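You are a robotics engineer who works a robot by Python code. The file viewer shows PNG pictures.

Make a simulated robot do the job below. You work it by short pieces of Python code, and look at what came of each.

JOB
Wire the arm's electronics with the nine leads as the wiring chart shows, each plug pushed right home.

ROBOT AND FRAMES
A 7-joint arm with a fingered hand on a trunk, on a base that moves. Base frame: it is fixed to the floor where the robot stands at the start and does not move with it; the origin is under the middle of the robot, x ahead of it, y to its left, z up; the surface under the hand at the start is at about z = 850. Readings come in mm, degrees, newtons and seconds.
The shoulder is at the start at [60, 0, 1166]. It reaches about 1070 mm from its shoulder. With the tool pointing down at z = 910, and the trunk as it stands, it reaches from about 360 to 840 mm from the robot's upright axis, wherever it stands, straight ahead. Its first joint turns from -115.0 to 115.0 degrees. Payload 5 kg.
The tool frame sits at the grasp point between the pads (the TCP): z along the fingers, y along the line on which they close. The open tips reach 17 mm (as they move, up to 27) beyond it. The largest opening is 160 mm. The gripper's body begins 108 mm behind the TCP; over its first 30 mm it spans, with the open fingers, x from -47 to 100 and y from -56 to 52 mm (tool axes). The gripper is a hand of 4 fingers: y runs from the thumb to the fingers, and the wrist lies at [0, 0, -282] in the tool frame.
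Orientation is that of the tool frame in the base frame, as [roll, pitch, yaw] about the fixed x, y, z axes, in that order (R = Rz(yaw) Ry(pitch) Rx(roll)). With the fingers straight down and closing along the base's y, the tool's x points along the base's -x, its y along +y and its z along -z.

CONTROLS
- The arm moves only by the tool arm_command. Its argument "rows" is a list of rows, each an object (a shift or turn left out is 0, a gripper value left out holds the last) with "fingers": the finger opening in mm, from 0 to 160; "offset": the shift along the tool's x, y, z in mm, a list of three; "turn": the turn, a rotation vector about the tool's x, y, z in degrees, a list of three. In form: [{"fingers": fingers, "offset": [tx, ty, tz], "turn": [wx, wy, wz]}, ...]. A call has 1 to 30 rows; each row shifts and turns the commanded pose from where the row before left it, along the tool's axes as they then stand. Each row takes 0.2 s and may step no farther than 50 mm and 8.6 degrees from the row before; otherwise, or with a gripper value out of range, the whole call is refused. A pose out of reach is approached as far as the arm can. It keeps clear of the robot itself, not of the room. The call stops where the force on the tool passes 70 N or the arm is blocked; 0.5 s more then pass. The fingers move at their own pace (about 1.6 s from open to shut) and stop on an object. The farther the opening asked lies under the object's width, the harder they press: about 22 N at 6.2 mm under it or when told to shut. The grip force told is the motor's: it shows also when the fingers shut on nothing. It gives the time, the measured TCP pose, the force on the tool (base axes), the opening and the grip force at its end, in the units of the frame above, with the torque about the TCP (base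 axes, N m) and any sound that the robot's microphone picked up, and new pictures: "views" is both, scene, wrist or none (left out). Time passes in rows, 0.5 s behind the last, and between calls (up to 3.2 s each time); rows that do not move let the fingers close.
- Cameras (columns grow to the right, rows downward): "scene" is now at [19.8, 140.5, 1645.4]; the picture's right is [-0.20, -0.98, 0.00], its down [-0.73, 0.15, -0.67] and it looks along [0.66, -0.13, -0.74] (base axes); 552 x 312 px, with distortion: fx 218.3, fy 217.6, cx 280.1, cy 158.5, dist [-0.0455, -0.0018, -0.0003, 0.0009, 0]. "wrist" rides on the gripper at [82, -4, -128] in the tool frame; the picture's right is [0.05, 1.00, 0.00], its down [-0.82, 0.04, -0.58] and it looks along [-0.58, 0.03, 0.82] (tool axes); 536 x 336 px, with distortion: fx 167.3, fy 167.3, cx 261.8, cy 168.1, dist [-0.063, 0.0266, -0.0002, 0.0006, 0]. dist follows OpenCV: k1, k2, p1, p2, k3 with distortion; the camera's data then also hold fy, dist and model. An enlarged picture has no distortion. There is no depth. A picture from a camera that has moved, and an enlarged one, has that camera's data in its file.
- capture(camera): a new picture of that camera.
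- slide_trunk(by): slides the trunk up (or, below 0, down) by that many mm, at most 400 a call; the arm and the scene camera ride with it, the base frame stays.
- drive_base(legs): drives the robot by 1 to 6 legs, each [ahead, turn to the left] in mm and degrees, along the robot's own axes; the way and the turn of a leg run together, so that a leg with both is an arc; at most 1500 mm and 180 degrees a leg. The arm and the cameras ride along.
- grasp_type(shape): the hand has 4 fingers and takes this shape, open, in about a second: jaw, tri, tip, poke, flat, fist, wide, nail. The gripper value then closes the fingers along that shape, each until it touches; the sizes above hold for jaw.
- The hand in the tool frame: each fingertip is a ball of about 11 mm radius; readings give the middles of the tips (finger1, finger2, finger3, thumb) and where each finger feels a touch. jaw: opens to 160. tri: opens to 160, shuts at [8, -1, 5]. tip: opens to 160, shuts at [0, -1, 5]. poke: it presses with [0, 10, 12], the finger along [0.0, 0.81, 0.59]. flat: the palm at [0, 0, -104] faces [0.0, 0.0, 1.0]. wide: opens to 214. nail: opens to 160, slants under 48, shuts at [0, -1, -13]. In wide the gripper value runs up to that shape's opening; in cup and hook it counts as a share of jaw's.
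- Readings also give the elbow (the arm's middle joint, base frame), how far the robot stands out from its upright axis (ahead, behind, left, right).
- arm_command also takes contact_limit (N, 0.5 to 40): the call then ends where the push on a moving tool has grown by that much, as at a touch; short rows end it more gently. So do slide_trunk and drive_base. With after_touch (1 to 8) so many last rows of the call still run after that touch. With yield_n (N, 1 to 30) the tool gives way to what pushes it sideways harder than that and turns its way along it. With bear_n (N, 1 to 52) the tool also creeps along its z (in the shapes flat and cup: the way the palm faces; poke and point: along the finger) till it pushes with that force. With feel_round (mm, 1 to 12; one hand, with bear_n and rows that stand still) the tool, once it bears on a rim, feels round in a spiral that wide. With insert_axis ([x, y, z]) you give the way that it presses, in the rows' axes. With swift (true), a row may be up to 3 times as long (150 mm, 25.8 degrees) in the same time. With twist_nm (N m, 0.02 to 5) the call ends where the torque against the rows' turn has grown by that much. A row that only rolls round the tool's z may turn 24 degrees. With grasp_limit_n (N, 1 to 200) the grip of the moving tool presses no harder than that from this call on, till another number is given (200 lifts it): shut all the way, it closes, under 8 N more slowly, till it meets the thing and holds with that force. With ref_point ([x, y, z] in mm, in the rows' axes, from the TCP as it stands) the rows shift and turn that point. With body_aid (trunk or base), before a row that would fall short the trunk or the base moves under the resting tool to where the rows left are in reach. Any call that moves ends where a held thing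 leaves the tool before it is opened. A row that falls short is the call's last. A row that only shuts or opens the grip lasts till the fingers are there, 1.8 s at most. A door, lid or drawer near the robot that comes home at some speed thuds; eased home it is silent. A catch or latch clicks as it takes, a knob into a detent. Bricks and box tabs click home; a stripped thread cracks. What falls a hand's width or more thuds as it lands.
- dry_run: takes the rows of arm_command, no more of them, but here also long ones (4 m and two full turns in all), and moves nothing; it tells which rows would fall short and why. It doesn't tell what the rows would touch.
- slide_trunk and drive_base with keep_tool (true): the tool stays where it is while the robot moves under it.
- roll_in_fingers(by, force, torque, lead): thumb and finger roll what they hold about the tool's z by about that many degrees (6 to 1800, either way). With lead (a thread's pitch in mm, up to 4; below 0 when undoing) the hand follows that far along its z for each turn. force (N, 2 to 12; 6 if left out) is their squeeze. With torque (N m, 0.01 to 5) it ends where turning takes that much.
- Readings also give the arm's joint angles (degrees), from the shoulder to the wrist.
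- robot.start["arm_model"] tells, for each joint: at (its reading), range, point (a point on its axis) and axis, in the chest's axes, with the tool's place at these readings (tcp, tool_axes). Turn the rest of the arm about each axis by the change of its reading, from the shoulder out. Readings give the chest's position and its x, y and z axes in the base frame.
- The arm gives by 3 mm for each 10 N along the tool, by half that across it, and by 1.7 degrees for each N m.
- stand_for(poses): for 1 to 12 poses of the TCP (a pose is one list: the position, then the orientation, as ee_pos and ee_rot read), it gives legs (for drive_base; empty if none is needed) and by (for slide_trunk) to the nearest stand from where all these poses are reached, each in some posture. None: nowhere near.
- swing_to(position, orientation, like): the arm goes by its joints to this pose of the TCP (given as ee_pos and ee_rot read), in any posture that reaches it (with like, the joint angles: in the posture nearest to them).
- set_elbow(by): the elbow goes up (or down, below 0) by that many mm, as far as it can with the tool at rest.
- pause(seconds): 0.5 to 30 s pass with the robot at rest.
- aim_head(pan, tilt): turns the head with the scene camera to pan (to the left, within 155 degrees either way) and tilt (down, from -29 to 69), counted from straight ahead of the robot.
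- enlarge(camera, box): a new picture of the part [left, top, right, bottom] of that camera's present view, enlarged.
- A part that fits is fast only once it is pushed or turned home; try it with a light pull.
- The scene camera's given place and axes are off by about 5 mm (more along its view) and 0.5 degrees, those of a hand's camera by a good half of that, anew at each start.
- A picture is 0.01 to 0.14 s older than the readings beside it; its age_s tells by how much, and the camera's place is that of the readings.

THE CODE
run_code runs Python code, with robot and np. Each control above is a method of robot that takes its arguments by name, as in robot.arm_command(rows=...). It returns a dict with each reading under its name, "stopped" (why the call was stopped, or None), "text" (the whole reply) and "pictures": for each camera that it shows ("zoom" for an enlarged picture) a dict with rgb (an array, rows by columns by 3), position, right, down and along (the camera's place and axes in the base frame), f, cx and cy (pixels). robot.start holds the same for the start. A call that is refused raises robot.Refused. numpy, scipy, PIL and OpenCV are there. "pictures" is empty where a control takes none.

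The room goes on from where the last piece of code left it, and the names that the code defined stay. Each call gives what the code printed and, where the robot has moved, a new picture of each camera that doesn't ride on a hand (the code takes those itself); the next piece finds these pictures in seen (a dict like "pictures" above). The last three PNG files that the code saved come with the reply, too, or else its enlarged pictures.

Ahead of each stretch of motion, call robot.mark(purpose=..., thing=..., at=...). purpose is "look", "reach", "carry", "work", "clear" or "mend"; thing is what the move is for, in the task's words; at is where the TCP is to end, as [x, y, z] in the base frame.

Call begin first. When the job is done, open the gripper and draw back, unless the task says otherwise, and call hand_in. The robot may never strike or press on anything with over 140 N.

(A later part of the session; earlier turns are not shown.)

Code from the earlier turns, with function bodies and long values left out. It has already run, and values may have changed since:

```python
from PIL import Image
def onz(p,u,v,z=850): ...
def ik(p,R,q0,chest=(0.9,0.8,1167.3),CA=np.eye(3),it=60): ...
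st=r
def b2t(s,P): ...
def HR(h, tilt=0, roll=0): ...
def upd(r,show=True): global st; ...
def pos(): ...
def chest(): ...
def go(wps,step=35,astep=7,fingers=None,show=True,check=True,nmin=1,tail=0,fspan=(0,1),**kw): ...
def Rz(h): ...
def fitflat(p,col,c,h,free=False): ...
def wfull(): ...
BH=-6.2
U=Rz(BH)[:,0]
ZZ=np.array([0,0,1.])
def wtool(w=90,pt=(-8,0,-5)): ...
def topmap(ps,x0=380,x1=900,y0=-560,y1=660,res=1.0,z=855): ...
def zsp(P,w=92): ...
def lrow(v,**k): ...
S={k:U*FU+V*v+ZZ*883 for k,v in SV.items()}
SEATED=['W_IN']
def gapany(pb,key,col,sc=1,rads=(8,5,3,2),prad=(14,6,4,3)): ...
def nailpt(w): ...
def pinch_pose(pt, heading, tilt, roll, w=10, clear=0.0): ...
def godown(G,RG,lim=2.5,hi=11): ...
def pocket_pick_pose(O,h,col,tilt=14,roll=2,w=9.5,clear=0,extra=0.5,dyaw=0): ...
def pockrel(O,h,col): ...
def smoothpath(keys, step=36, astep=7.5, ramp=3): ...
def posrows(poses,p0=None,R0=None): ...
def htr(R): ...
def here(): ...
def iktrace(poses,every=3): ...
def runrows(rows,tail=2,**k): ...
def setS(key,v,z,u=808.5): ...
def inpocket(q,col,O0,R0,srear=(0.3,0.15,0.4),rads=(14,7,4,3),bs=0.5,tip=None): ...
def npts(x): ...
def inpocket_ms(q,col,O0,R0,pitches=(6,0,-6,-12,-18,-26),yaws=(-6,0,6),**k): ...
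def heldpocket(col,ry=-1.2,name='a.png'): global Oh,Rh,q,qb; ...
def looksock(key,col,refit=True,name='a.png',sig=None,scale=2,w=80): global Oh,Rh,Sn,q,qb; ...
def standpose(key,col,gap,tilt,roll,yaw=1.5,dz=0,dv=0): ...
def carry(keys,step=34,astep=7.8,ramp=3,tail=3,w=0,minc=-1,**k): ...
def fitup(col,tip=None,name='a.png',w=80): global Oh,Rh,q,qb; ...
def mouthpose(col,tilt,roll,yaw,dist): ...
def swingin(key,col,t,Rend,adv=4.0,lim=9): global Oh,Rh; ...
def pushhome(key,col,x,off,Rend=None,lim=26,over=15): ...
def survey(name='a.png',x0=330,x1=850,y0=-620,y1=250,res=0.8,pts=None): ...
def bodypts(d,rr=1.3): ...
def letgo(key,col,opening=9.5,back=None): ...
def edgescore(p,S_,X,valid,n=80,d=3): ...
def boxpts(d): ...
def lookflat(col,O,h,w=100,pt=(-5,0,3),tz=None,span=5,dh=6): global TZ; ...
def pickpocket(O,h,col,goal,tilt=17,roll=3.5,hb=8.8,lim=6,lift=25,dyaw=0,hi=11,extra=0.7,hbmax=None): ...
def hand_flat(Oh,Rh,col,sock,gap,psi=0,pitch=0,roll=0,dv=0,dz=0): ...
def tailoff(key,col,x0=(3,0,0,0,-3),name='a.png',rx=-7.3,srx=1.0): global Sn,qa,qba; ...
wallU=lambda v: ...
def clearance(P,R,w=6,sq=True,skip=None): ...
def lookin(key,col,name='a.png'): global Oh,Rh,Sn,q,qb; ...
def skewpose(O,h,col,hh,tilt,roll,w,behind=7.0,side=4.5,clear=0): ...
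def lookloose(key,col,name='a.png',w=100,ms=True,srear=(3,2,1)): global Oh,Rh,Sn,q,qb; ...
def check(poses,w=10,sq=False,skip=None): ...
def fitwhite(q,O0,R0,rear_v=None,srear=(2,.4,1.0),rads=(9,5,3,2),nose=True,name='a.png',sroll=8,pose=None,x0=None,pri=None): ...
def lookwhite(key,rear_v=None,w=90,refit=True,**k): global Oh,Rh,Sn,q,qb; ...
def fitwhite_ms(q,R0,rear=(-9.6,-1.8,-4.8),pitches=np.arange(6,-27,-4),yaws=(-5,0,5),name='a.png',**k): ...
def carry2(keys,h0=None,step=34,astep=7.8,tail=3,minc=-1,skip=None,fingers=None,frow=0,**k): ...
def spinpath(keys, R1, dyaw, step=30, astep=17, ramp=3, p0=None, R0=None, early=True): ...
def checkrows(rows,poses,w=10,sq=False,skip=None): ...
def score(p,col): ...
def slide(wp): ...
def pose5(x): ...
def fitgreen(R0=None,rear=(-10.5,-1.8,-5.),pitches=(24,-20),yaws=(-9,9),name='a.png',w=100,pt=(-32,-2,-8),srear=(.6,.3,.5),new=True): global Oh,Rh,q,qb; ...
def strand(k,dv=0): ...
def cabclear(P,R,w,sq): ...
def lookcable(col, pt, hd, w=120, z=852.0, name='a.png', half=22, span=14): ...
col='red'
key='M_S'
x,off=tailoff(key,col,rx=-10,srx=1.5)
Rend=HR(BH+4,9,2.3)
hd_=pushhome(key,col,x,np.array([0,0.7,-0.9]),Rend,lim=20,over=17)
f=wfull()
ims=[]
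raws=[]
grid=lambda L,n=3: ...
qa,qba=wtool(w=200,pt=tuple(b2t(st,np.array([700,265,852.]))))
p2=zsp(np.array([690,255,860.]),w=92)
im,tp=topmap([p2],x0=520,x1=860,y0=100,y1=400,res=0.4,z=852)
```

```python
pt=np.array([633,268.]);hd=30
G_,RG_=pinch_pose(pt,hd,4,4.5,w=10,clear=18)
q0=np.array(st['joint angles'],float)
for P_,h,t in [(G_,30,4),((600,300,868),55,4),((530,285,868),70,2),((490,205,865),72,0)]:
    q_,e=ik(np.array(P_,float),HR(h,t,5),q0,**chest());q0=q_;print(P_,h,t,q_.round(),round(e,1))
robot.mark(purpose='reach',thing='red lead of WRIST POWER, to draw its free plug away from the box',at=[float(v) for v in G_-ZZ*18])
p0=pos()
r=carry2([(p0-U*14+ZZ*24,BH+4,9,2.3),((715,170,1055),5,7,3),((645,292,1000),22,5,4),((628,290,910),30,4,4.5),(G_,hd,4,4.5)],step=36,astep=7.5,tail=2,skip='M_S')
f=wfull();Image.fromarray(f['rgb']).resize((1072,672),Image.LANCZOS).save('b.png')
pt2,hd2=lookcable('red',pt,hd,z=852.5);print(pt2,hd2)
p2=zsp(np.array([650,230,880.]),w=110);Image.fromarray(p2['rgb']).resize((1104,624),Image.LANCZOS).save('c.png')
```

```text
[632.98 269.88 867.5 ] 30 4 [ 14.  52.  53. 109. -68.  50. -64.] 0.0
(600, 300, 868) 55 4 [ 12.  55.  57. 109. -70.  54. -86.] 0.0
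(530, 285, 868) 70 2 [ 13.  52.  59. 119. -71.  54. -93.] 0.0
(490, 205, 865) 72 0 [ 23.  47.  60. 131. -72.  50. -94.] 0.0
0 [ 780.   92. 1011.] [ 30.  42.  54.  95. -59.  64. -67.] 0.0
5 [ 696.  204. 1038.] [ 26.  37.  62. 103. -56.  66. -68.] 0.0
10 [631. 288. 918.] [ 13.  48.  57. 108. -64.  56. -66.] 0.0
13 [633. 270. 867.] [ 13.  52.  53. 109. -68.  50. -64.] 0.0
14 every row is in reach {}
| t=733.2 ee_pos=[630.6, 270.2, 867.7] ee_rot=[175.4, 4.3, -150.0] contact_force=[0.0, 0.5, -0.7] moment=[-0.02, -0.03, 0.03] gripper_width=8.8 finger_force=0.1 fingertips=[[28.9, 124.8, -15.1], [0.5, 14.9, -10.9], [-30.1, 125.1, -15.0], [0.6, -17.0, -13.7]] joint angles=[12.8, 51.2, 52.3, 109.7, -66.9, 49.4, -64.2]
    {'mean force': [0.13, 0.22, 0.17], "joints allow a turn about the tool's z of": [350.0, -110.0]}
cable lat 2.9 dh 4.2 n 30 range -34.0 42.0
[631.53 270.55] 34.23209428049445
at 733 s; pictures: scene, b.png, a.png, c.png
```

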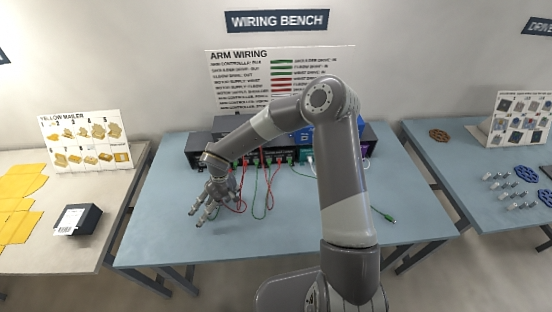

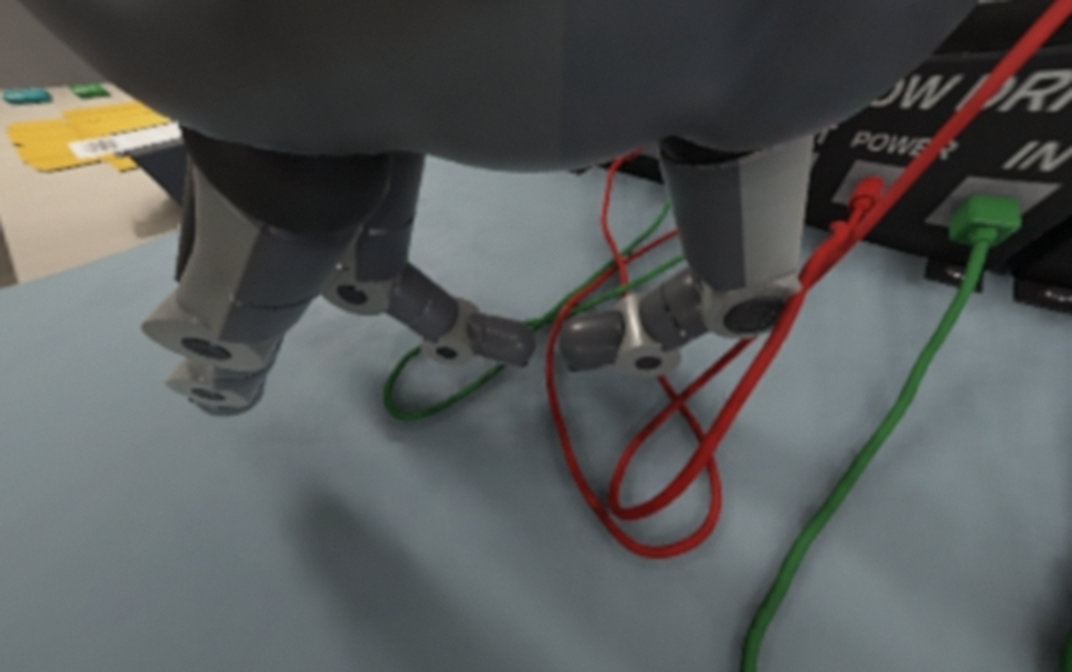

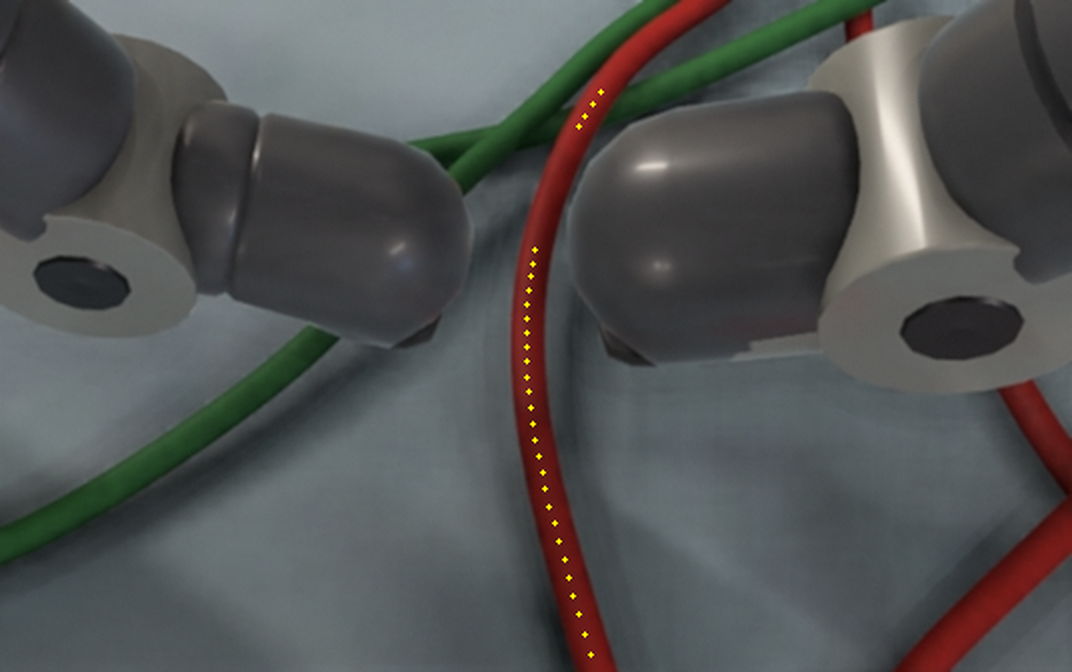

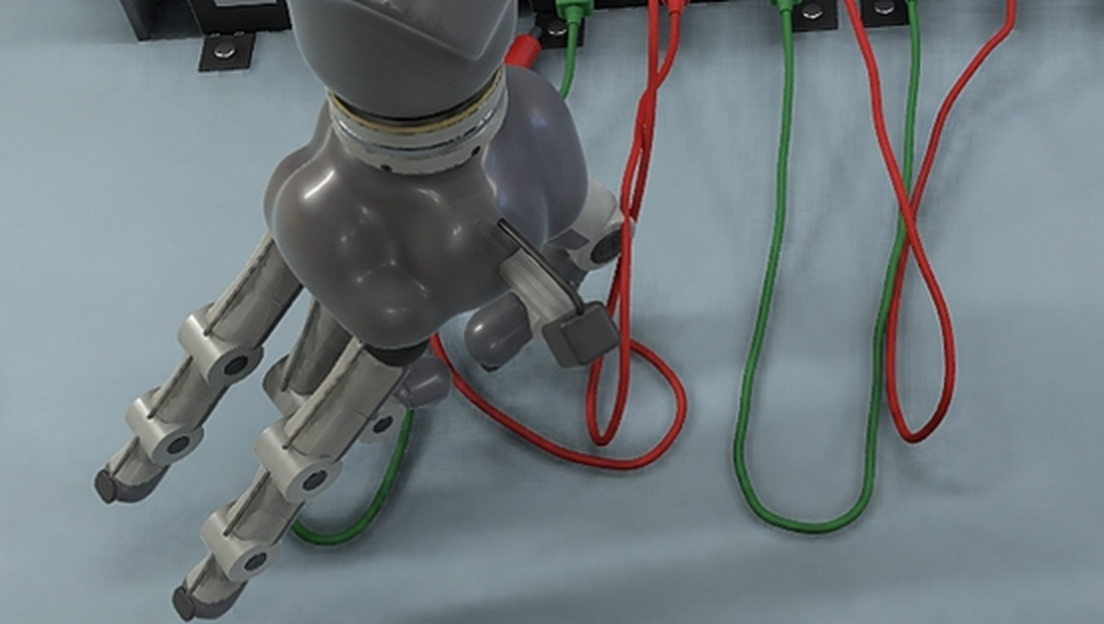

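```python
G_,RG_=pinch_pose(pt2+Rz(hd2)[:2,0]*2.5,32,4,4.5,w=9.5,clear=0)
godown(G_,RG_,hi=9)
r=upd(robot.arm_command(rows=[lrow(ZZ*0.5),dict(fingers=0)],grasp_limit_n=2.5))
robot.mark(purpose='work',thing='red lead of WRIST POWER: draw its free plug out into the open',at=[495.,210.,865.])
p0=pos()
r=carry2([(p0+[-4,8,14],36,4,6),((602,305,868),55,4,7),((560,290,868),64,3,7)],step=16,astep=6,tail=2)
p2=zsp(np.array([670,250,880.]),w=110);Image.fromarray(p2['rgb']).resize((1104,624),Image.LANCZOS).save('b.png')
f=wfull();Image.fromarray(f['rgb']).resize((1072,672),Image.LANCZOS).save('a.png')
```

```text
| t=736.0 ee_pos=[635.1, 273.4, 849.9] ee_rot=[175.8, 4.0, -148.6] contact_force=[0.0, 0.2, 0.6] moment=[-0.01, 0.01, -0.01] gripper_width=8.9 finger_force=0.0 fingertips=[[28.9, 124.8, -15.1], [0.5, 14.9, -10.9], [-30.1, 125.1, -15.0], [0.6, -17.0, -13.7]] joint angles=[11.0, 53.2, 50.4, 108.4, -68.2, 48.9, -64.6]
    {'stopped': "stopped in row 5: the force on the tool changed by as much as was asked; the commanded pose now lies on the row's line, as far along as the tool got", 'touch': [None, None, None, [0.6, -17.8, -2.4]], "joints allow a turn about the tool's z of": [350.0, -110.0], 'stopped in row 5': "the force on the tool changed by as much as was asked; the commanded pose now lies on the row's line, as far along as the tool got"}
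[None, None, None, array([643.9, 257.7, 850.9])]
| t=737.1 ee_pos=[633.5, 273.3, 851.2] ee_rot=[175.8, 4.0, -148.7] contact_force=[0.2, -2.1, 3.0] moment=[-0.06, -0.02, -0.03] gripper_width=0.0 finger_force=2.4 fingertips=[[28.9, 124.8, -15.1], [-0.2, 8.8, -10.0], [-30.1, 125.1, -15.0], [0.2, -12.7, -11.9]] joint angles=[11.1, 53.0, 50.5, 108.5, -68.1, 48.9, -64.6]
    {'touch': [None, None, None, [0.8, -12.0, -0.1]], "joints allow a turn about the tool's z of": [350.0, -110.0]}
0 [633. 275. 854.] [ 11.  53.  51. 108. -68.  49. -66.] 0.0
5 [596. 300. 868.] [ 12.  55.  57. 109. -67.  54. -89.] 0.0
9 [560. 290. 868.] [ 14.  54.  58. 114. -68.  54. -94.] 0.0
10 every row is in reach {'thumb:tab': 4.9}
| t=739.7 ee_pos=[562.2, 288.9, 865.7] ee_rot=[172.5, 3.0, -116.0] contact_force=[0.2, -0.4, 0.1] moment=[0.0, -0.03, 0.0] gripper_width=0.0 finger_force=2.6 fingertips=[[29.8, 112.6, -4.8], [-0.2, 8.8, -10.0], [-29.5, 112.3, -5.5], [0.3, -11.4, -13.5]] joint angles=[13.9, 53.6, 58.0, 113.9, -67.0, 54.1, -95.4]
    {'mean force': [-0.19, 0.0, -0.22], "joints allow a turn about the tool's z of": [360.0, -80.0]}
at 740 s; pictures: scene, b.png, a.png
```

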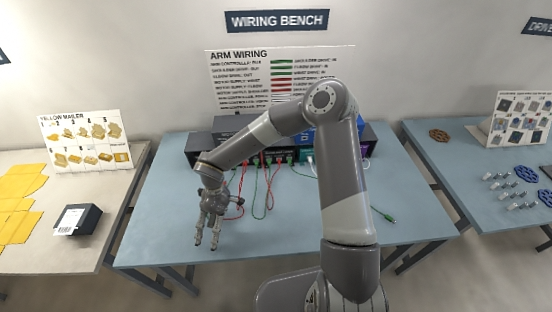

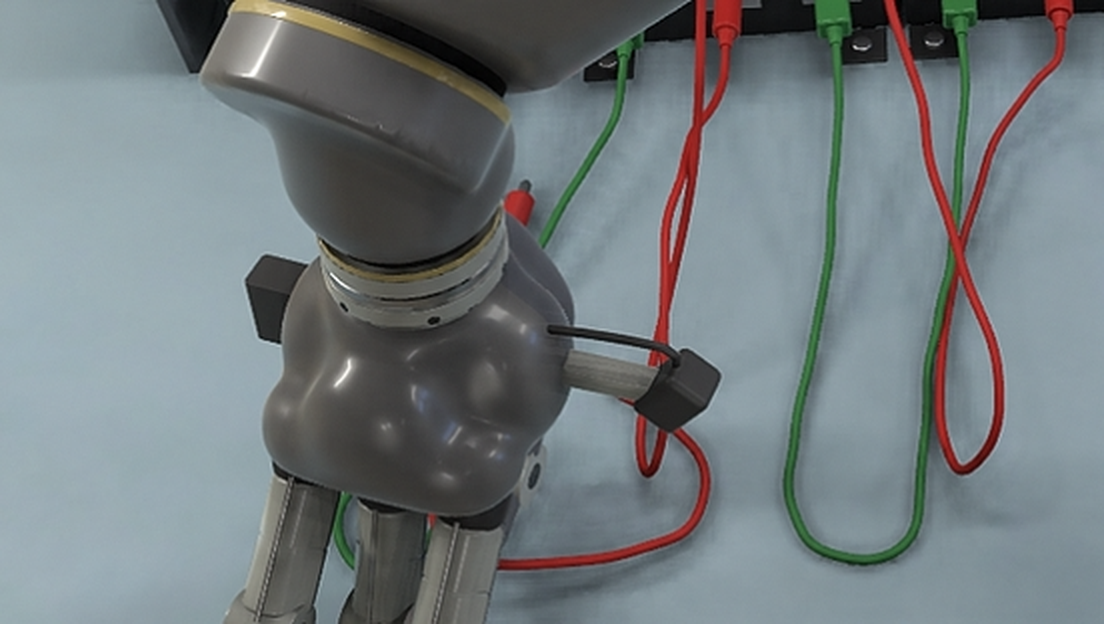

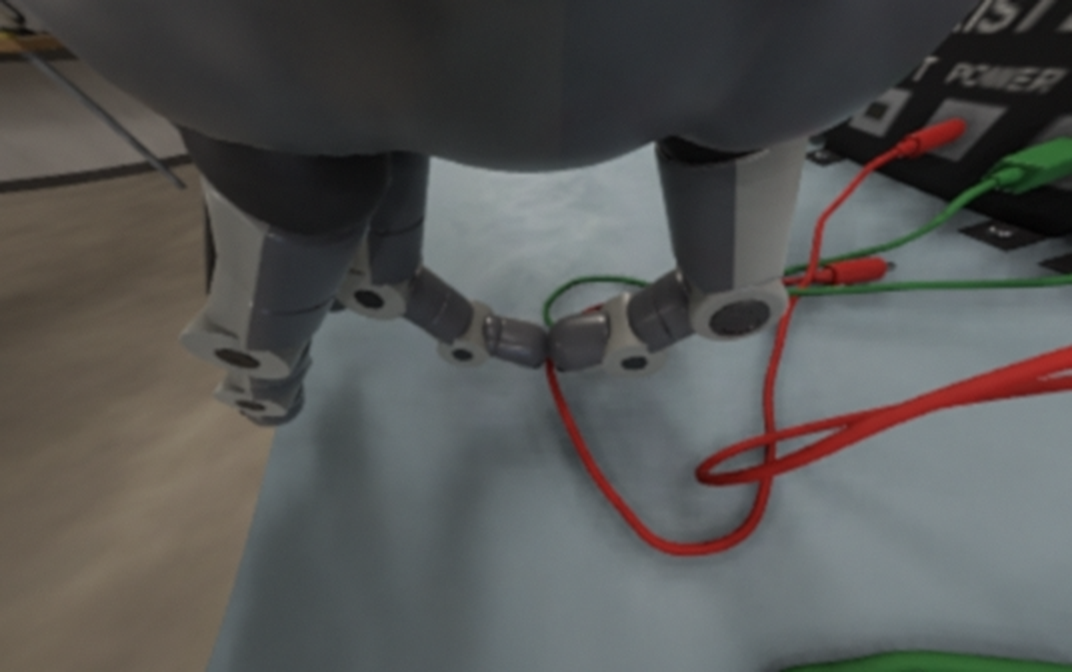

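```python
r=go([(np.array([505,280,866.]),HR(68,2,7))],step=5,contact_limit=3)
f=wfull();Image.fromarray(f['rgb']).resize((1072,672),Image.LANCZOS).save('a.png')
p2=zsp(np.array([620,230,860.]),w=110);Image.fromarray(p2['rgb']).resize((1104,624),Image.LANCZOS).save('b.png')
```

```text
| t=742.7 ee_pos=[503.1, 280.7, 866.8] ee_rot=[173.1, 1.7, -112.2] contact_force=[1.4, 0.6, -0.9] moment=[0.0, 0.0, -0.04] gripper_width=0.0 finger_force=2.4 fingertips=[[29.8, 112.6, -4.8], [-0.2, 8.8, -10.0], [-29.5, 112.3, -5.5], [0.3, -11.4, -13.5]] joint angles=[13.7, 50.5, 59.5, 122.5, -68.9, 51.4, -90.0]
    {"joints allow a turn about the tool's z of": [360.0, -80.0]}
at 743 s; pictures: scene, a.png, b.png
```

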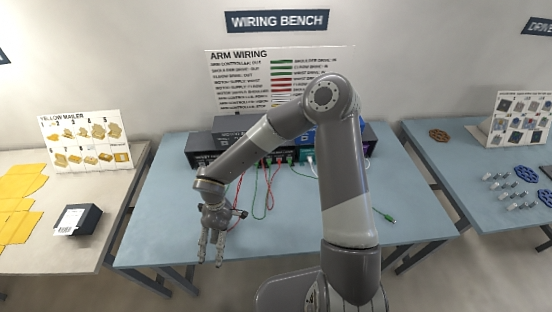

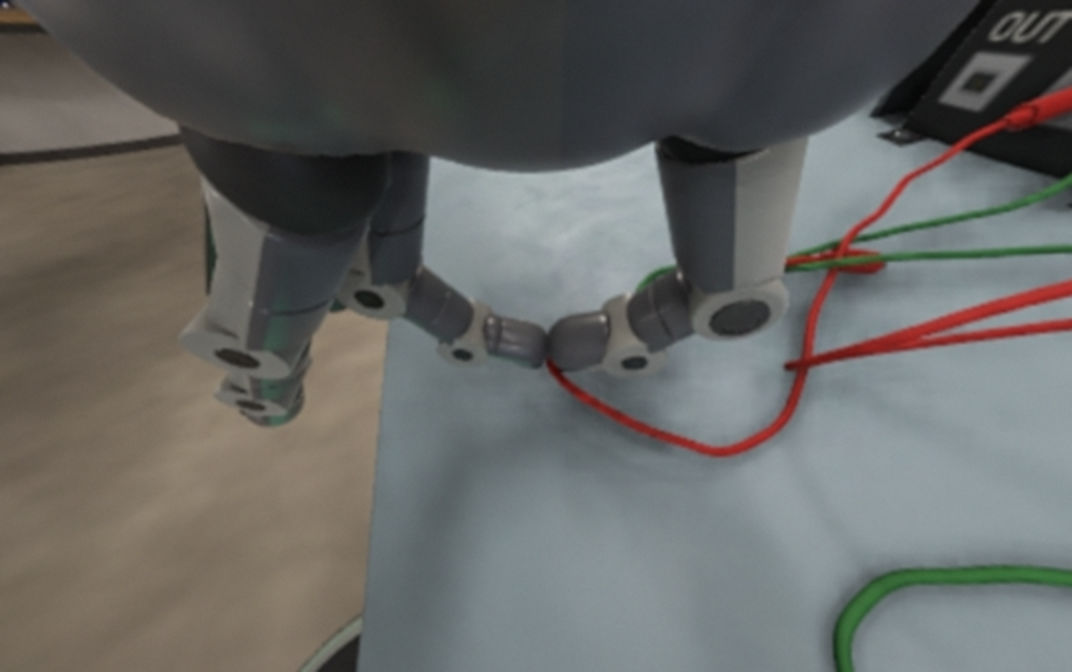

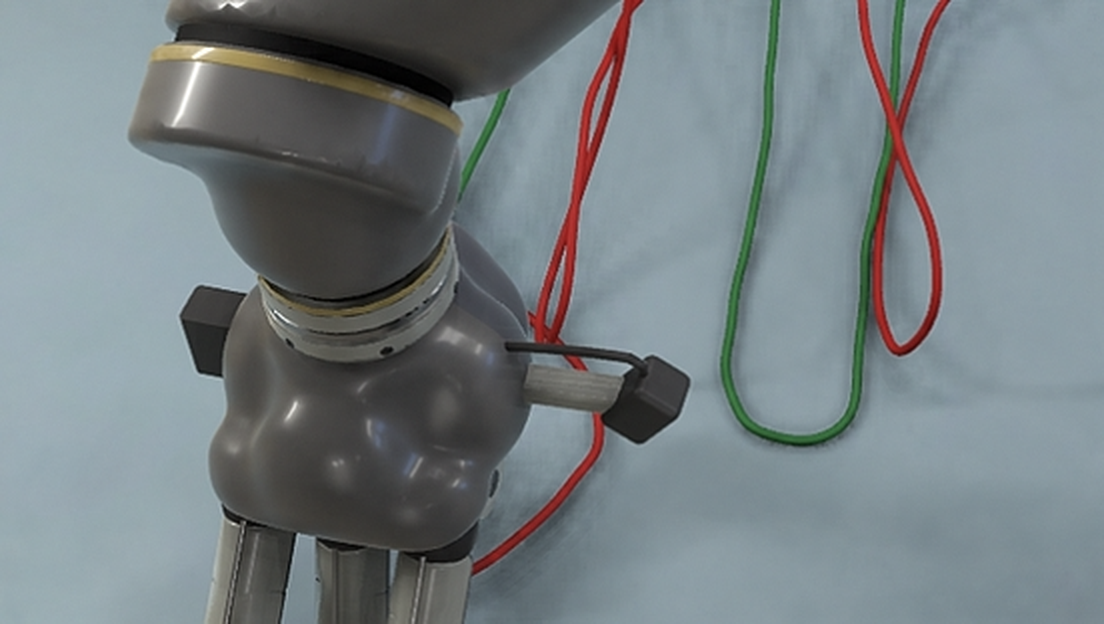

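```python
qa,qba=wtool(w=100,pt=tuple(b2t(st,np.array([680,278,858.]))));Image.fromarray(qba['rgb']).resize((1072,672),Image.LANCZOS).save('a.png')
kk=f['rgb'].shape[1]/1072
for u,v,z in [(885,265,856),(835,262,856),(790,262,858),(815,310,854),(800,385,852),(770,432,852),(720,452,852),(640,425,856),(850,235,866),(905,180,872)]: print(u,v,onz(f,u*kk,v*kk,z).round(0))
```

```text
885 265 [698. 266. 856.]
835 262 [678. 279. 856.]
790 262 [654. 288. 858.]
815 310 [643. 257. 854.]
800 385 [607. 227. 852.]
770 432 [580. 214. 852.]
720 452 [556. 215. 852.]
640 425 [531. 236. 856.]
850 235 [688. 286. 866.]
905 180 [746. 306. 872.]
at 743 s; pictures: a.png
```

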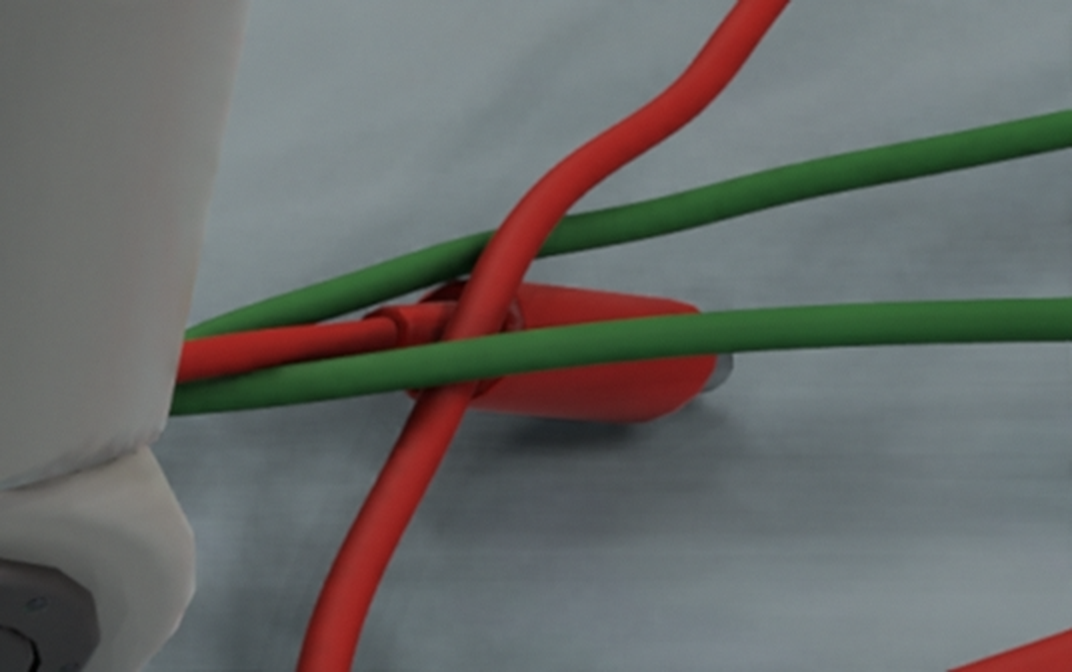

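```python
robot.mark(purpose='work',thing='red lead of WRIST POWER: draw its free plug out into the open',at=[552.,420.,865.])
r=carry2([((512,340,868),58,3,7),((545,392,866),48,4,7)],step=16,astep=6,tail=0)
r=go([(np.array([548,422,864.]),HR(44,4,7))],step=5,contact_limit=3)
f=wfull();Image.fromarray(f['rgb']).resize((1072,672),Image.LANCZOS).save('a.png')
qa,qba=wtool(w=130,pt=tuple(b2t(st,np.array([660,300,858.]))));Image.fromarray(qba['rgb']).resize((1072,672),Image.LANCZOS).save('b.png')
```

```text
0 [505. 284. 867.] [ 13.  51.  59. 122. -69.  51. -89.] 0.0
5 [518. 346. 868.] [  5.  53.  57. 115. -68.  51. -76.] 0.0
10 [545. 392. 866.] [ -1.  55.  55. 108. -68.  52. -69.] 0.0
11 every row is in reach {}
| t=745.4 ee_pos=[544.3, 393.4, 865.3] ee_rot=[172.9, 4.1, -132.9] contact_force=[0.4, 0.0, 0.8] moment=[-0.06, 0.03, -0.01] gripper_width=0.0 finger_force=2.9 fingertips=[[29.8, 112.6, -4.8], [-0.2, 8.8, -10.0], [-29.5, 112.3, -5.5], [0.3, -11.4, -13.5]] joint angles=[-0.5, 54.9, 55.4, 107.8, -68.3, 51.5, -67.7]
    {"joints allow a turn about the tool's z of": [350.0, -100.0]}
| t=747.4 ee_pos=[548.8, 420.7, 866.8] ee_rot=[173.3, 4.0, -136.2] contact_force=[0.7, -0.4, -0.4] moment=[0.0, 0.02, 0.0] gripper_width=0.0 finger_force=2.5 fingertips=[[29.8, 112.6, -4.8], [-0.2, 8.8, -10.0], [-29.5, 112.3, -5.5], [0.3, -11.4, -13.5]] joint angles=[-4.9, 55.9, 54.0, 103.7, -68.0, 52.8, -64.0]
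    {"joints allow a turn about the tool's z of": [340.0, -110.0]}
at 747 s; pictures: scene, a.png, b.png
```

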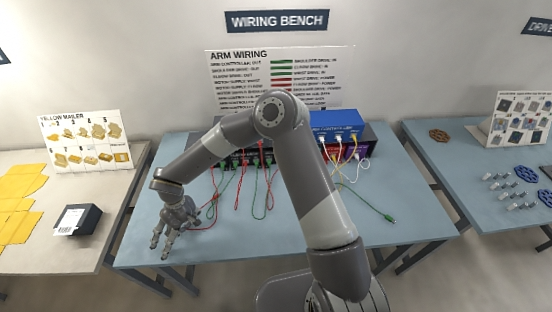

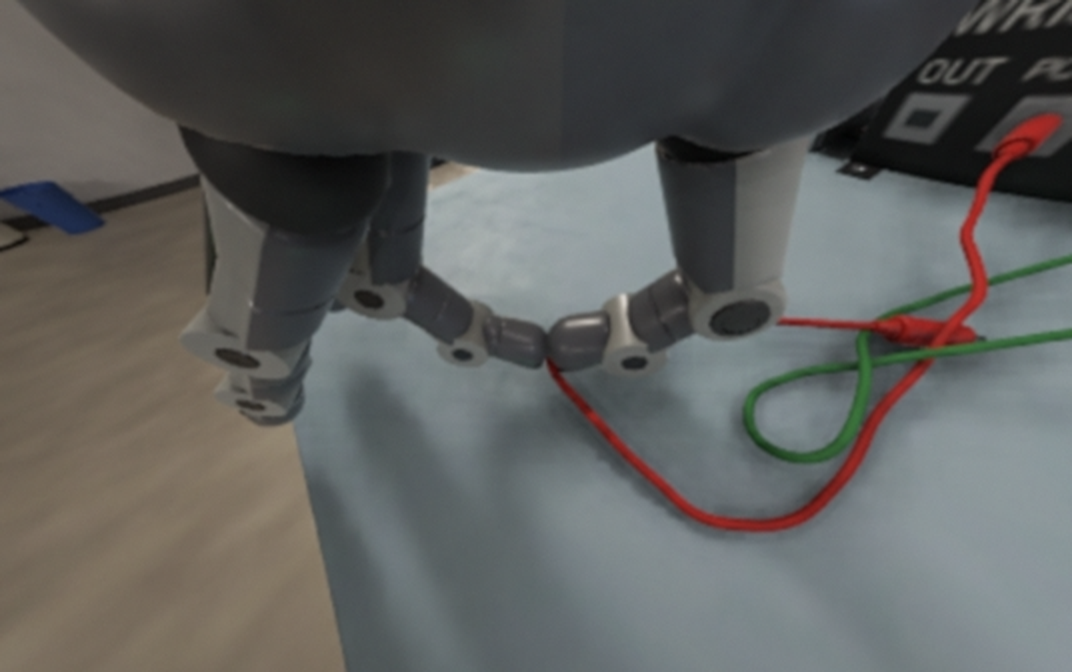

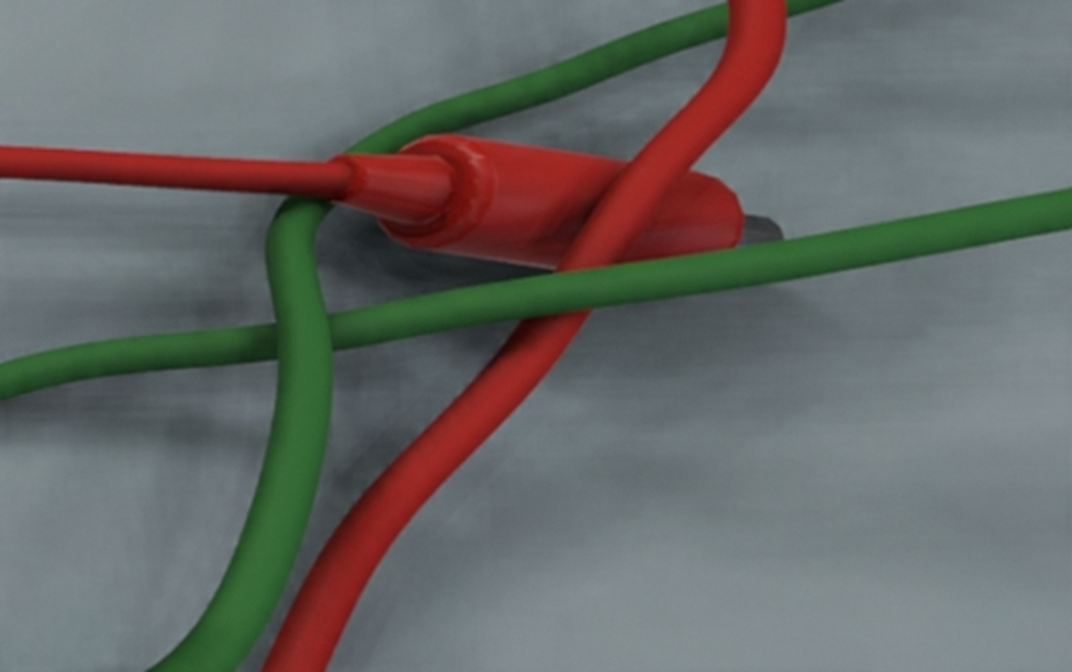

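```python
kk=f['rgb'].shape[1]/1072
pts=[S['W_PWR']-U*36]+[onz(f,u*kk,v*kk,z) for u,v,z in [(968,235,878),(978,295,872),(940,340,866),(890,400,858),(850,470,855),(800,520,854),(740,528,854),(690,510,855),(620,445,859)]]+[pos()]
print(np.round(pts));L_=np.cumsum(np.linalg.norm(np.diff(pts,axis=0),axis=1));print(L_.round())
print('plug',onz(f,880*kk,325*kk,860).round(),onz(f,985*kk,340*kk,855).round(),'green',onz(f,748*kk,410*kk,854).round(),onz(f,810*kk,457*kk,856).round())
```

```text
[[812. 318. 883.]
 [725. 313. 878.]
 [691. 300. 872.]
 [663. 302. 866.]
 [628. 304. 858.]
 [591. 305. 855.]
 [563. 310. 854.]
 [547. 323. 854.]
 [540. 338. 855.]
 [540. 370. 859.]
 [548. 422. 864.]]
[ 87. 124. 153. 189. 226. 254. 275. 291. 324. 376.]
plug [666. 319. 860.] [689. 286. 855.] green [590. 342. 854.] [586. 317. 856.]
at 747 s; pictures: none, as the robot has not moved
```

```python
r=go([(np.array([565,492,864.]),HR(30,4,7))],step=5,contact_limit=2.5)
f=wfull();Image.fromarray(f['rgb']).resize((1072,672),Image.LANCZOS).save('a.png')
p2=zsp(np.array([640,360,860.]),w=92);Image.fromarray(p2['rgb']).resize((1104,624),Image.LANCZOS).save('b.png')
```

```text
| t=751.0 ee_pos=[563.4, 490.7, 864.5] ee_rot=[173.1, 3.9, -150.2] contact_force=[-0.5, 0.5, 0.5] moment=[0.01, 0.0, -0.01] gripper_width=0.0 finger_force=3.0 fingertips=[[29.8, 112.6, -4.8], [-0.2, 8.8, -10.0], [-29.5, 112.3, -5.5], [0.3, -11.4, -13.5]] joint angles=[-14.5, 59.3, 51.2, 91.9, -67.6, 56.4, -51.7]
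    {"joints allow a turn about the tool's z of": [320.0, -120.0]}
at 751 s; pictures: scene, a.png, b.png
```

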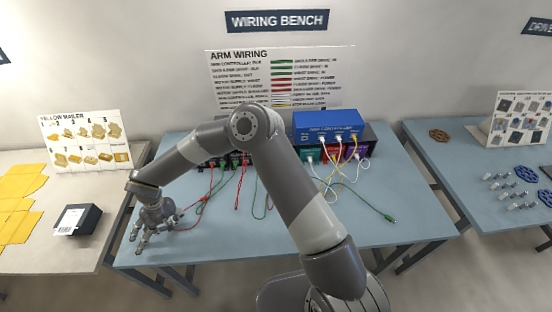

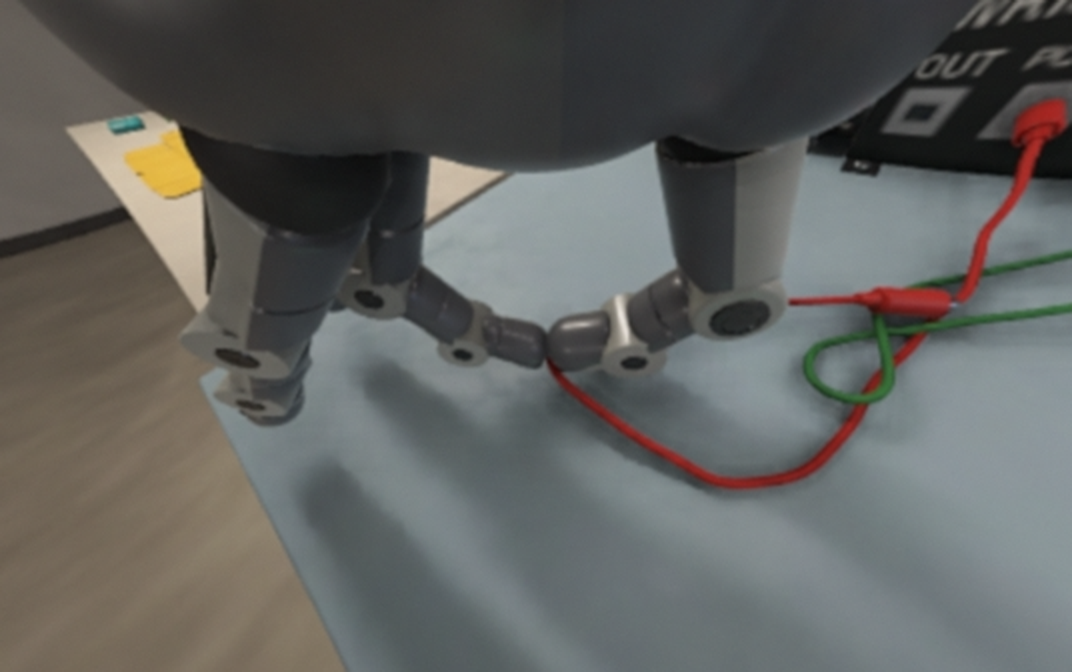

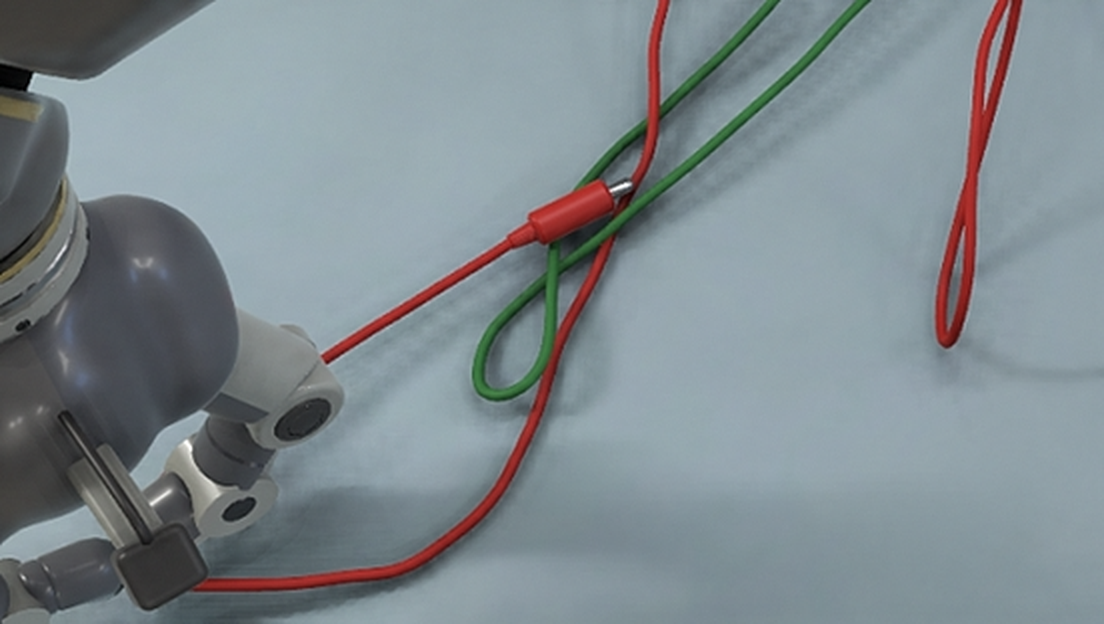

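```python
r=go([(np.array([608,552,864.]),HR(15,4,7))],step=5,contact_limit=2.5)
f=wfull();Image.fromarray(f['rgb']).resize((1072,672),Image.LANCZOS).save('a.png')
p2=zsp(np.array([650,390,860.]),w=92);Image.fromarray(p2['rgb']).resize((1104,624),Image.LANCZOS).save('b.png')
```

```text
| t=754.9 ee_pos=[608.8, 552.3, 865.5] ee_rot=[172.8, 3.7, -165.8] contact_force=[0.5, -0.2, -0.1] moment=[-0.01, 0.01, -0.02] gripper_width=0.0 finger_force=2.5 fingertips=[[29.8, 112.6, -4.8], [-0.2, 8.8, -10.0], [-29.5, 112.3, -5.5], [0.3, -11.4, -13.5]] joint angles=[-23.7, 64.7, 46.9, 74.3, -65.6, 62.4, -44.4]
    {"joints allow a turn about the tool's z of": [290.0, -130.0]}
at 755 s; pictures: scene, a.png, b.png
```

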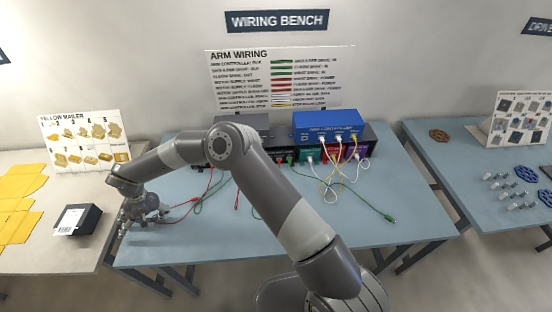

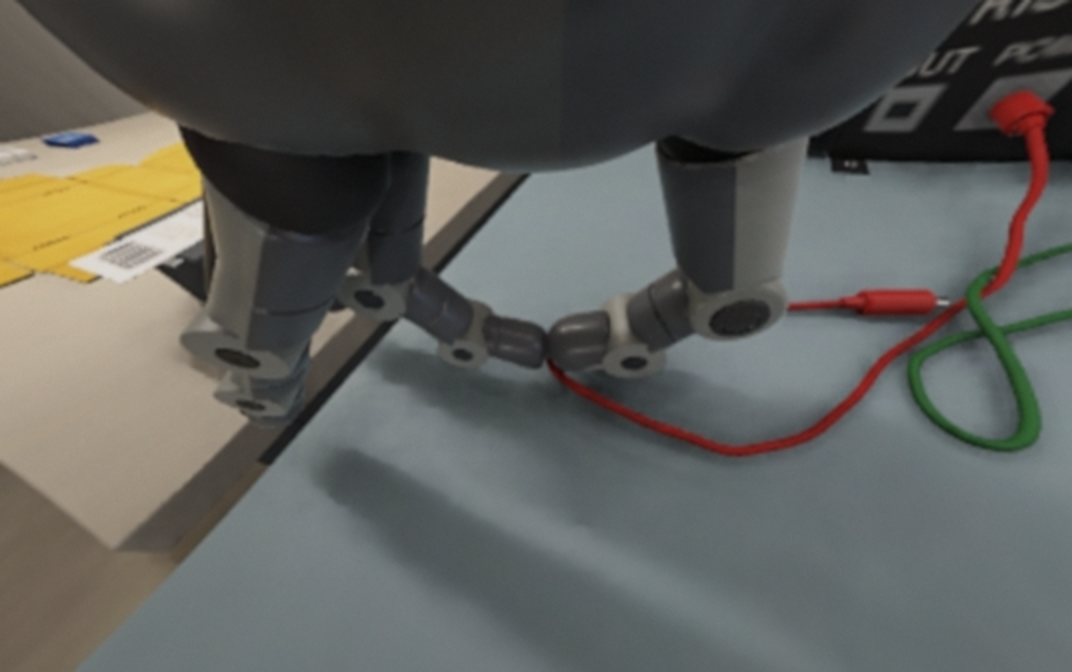

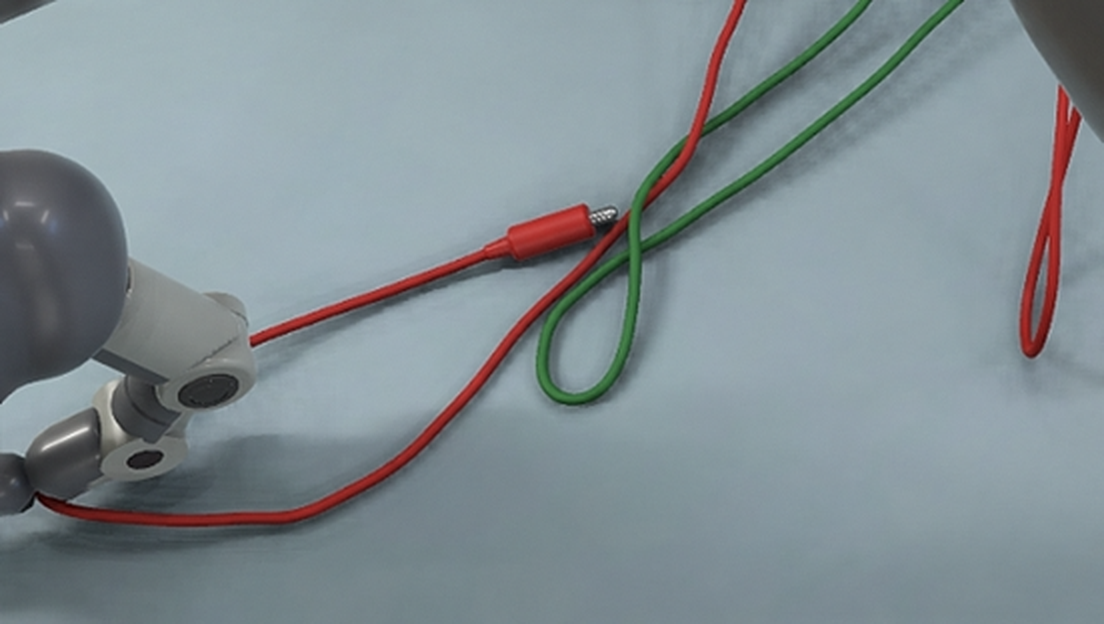

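```python
r=carry2([((568,512,858),22,4,8)],step=18,astep=6,tail=0)
robot.mark(purpose='clear',thing='red lead of WRIST POWER',at=[float(v) for v in pos()+ZZ*25])
r=upd(robot.arm_command(rows=[dict(fingers=10)]),False)
f=wfull();Image.fromarray(f['rgb']).resize((1072,672),Image.LANCZOS).save('a.png')
p2=zsp(np.array([650,390,860.]),w=92);Image.fromarray(p2['rgb']).resize((1104,624),Image.LANCZOS).save('b.png')
```

```text
0 [606. 550. 865.] [-23.  64.  47.  75. -66.  62. -44.] 0.0
5 [571. 515. 858.] [-18.  61.  49.  88. -66.  55. -43.] 0.0
6 [568. 512. 858.] [-18.  60.  49.  89. -66.  55. -43.] 0.0
7 every row is in reach {}
| t=756.7 ee_pos=[568.2, 512.6, 856.1] ee_rot=[172.1, 4.1, -158.6] contact_force=[-0.1, 0.5, -0.5] moment=[0.03, -0.01, -0.01] gripper_width=0.0 finger_force=2.3 fingertips=[[29.8, 112.6, -4.8], [-0.2, 8.8, -10.0], [-29.5, 112.3, -5.5], [0.3, -11.4, -13.5]] joint angles=[-17.6, 60.5, 49.4, 88.9, -67.3, 55.1, -42.6]
    {"joints allow a turn about the tool's z of": [300.0, -130.0]}
at 758 s; pictures: scene, a.png, b.png
```

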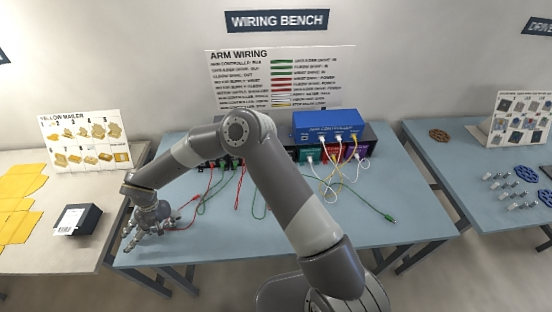

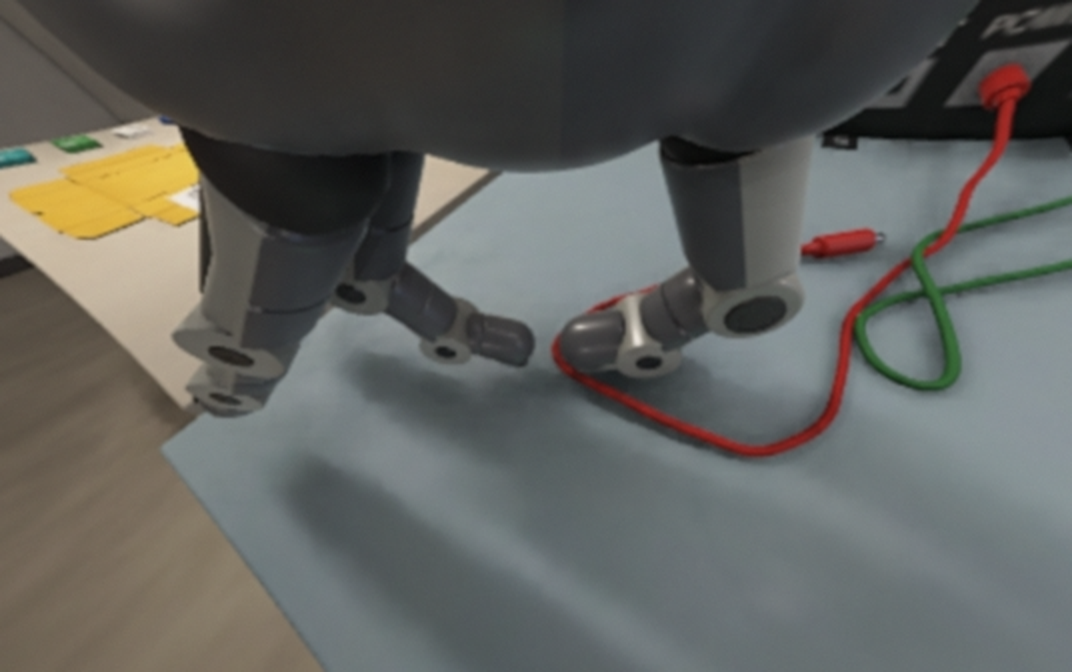

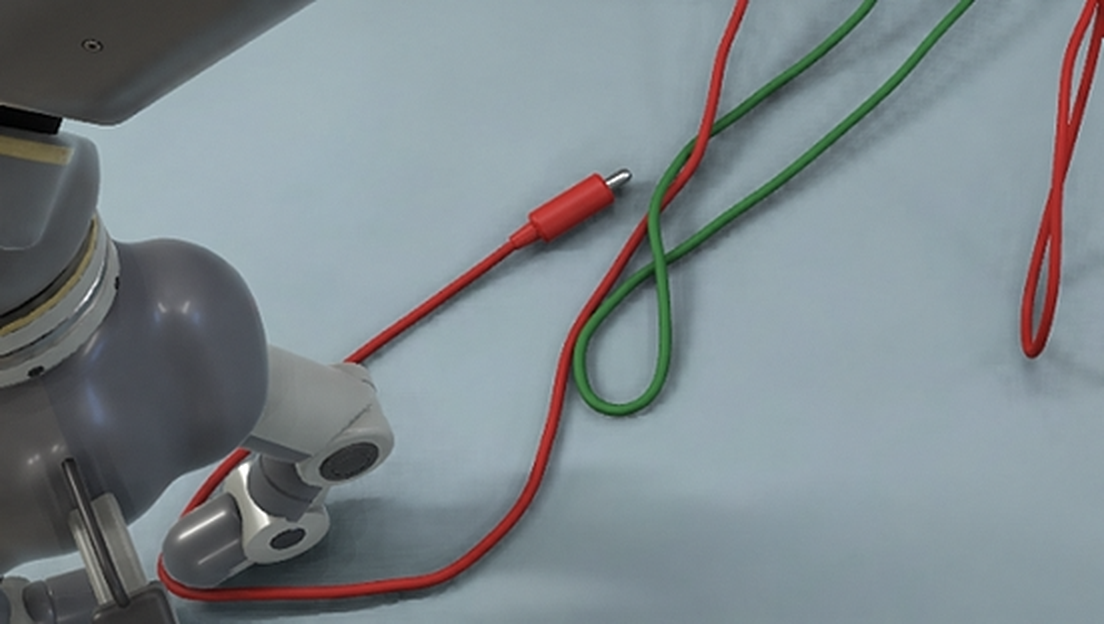

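```python
k2=p2['rgb'].shape[1]/1104;c=onz(p2,570*k2,208*k2,856)[:2];n_=onz(p2,625*k2,177*k2,856)[:2];h=np.degrees(np.arctan2(*(n_-c)[::-1]))
col='red';key='M_W';O,h,d_,e=fitflat(p2,col,c,h);print(O,h,e);O=O+[-4,-4,0]
G_,RG_=pocket_pick_pose(O,h,col,tilt=14,roll=2.0,clear=15)
robot.mark(purpose='reach',thing='red plug of the WRIST POWER lead',at=[float(v) for v in G_-ZZ*15])
p0=pos();d=Rz(-66)[:,0]
r=carry2([(p0+d*12+ZZ*1,22,4,8),(p0+d*20+ZZ*24,18,5,7),((620,440,900),-20,10,4),(G_+[-6,8,14],h,13,2),(G_,h,14,2.0)],step=26,astep=7.5,tail=2)
O,h,im=lookflat(col,O,h,span=7.5);Image.fromarray(im).resize((1072,672)).save('a.png')
f=wfull();Image.fromarray(f['rgb']).resize((1072,672),Image.LANCZOS).save('b.png')
```

```text
[701.34 378.58 855.7 ] -59.84836954897883 0.05225948435266731
0 [571. 507. 856.] [-17.  60.  49.  89. -67.  55. -43.] 0.0
5 [602. 463. 891.] [-17.  51.  44.  94. -67.  54. -15.] 0.0
10 [645. 428. 890.] [-23.  52.  35.  88. -66.  63.  11.] 0.0
15 [680. 406. 865.] [-26.  57.  29.  78. -65.  70.  22.] 0.0
16 every row is in reach {'thumb:tab': 5.5}
| t=761.4 ee_pos=[681.0, 407.5, 866.7] ee_rot=[177.7, 13.8, 119.8] contact_force=[-0.3, 0.1, -0.1] moment=[0.01, 0.0, -0.02] gripper_width=9.4 finger_force=0.0 fingertips=[[30.3, 123.2, -12.8], [0.2, 16.1, -12.5], [-30.2, 124.7, -15.3], [0.0, -18.0, -14.8]] joint angles=[-26.7, 56.6, 28.7, 78.2, -64.3, 69.7, 22.0]
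    {'mean force': [0.3, -0.29, -0.55], "joints allow a turn about the tool's z of": [230.0, -190.0]}
plug [699.87 376.71 855.7 ] -66.9 e 0.17 bias -1.1 81 back,lat,nailh [-11.5  -7.2  14.8]
at 761 s; pictures: scene, a.png, b.png
```

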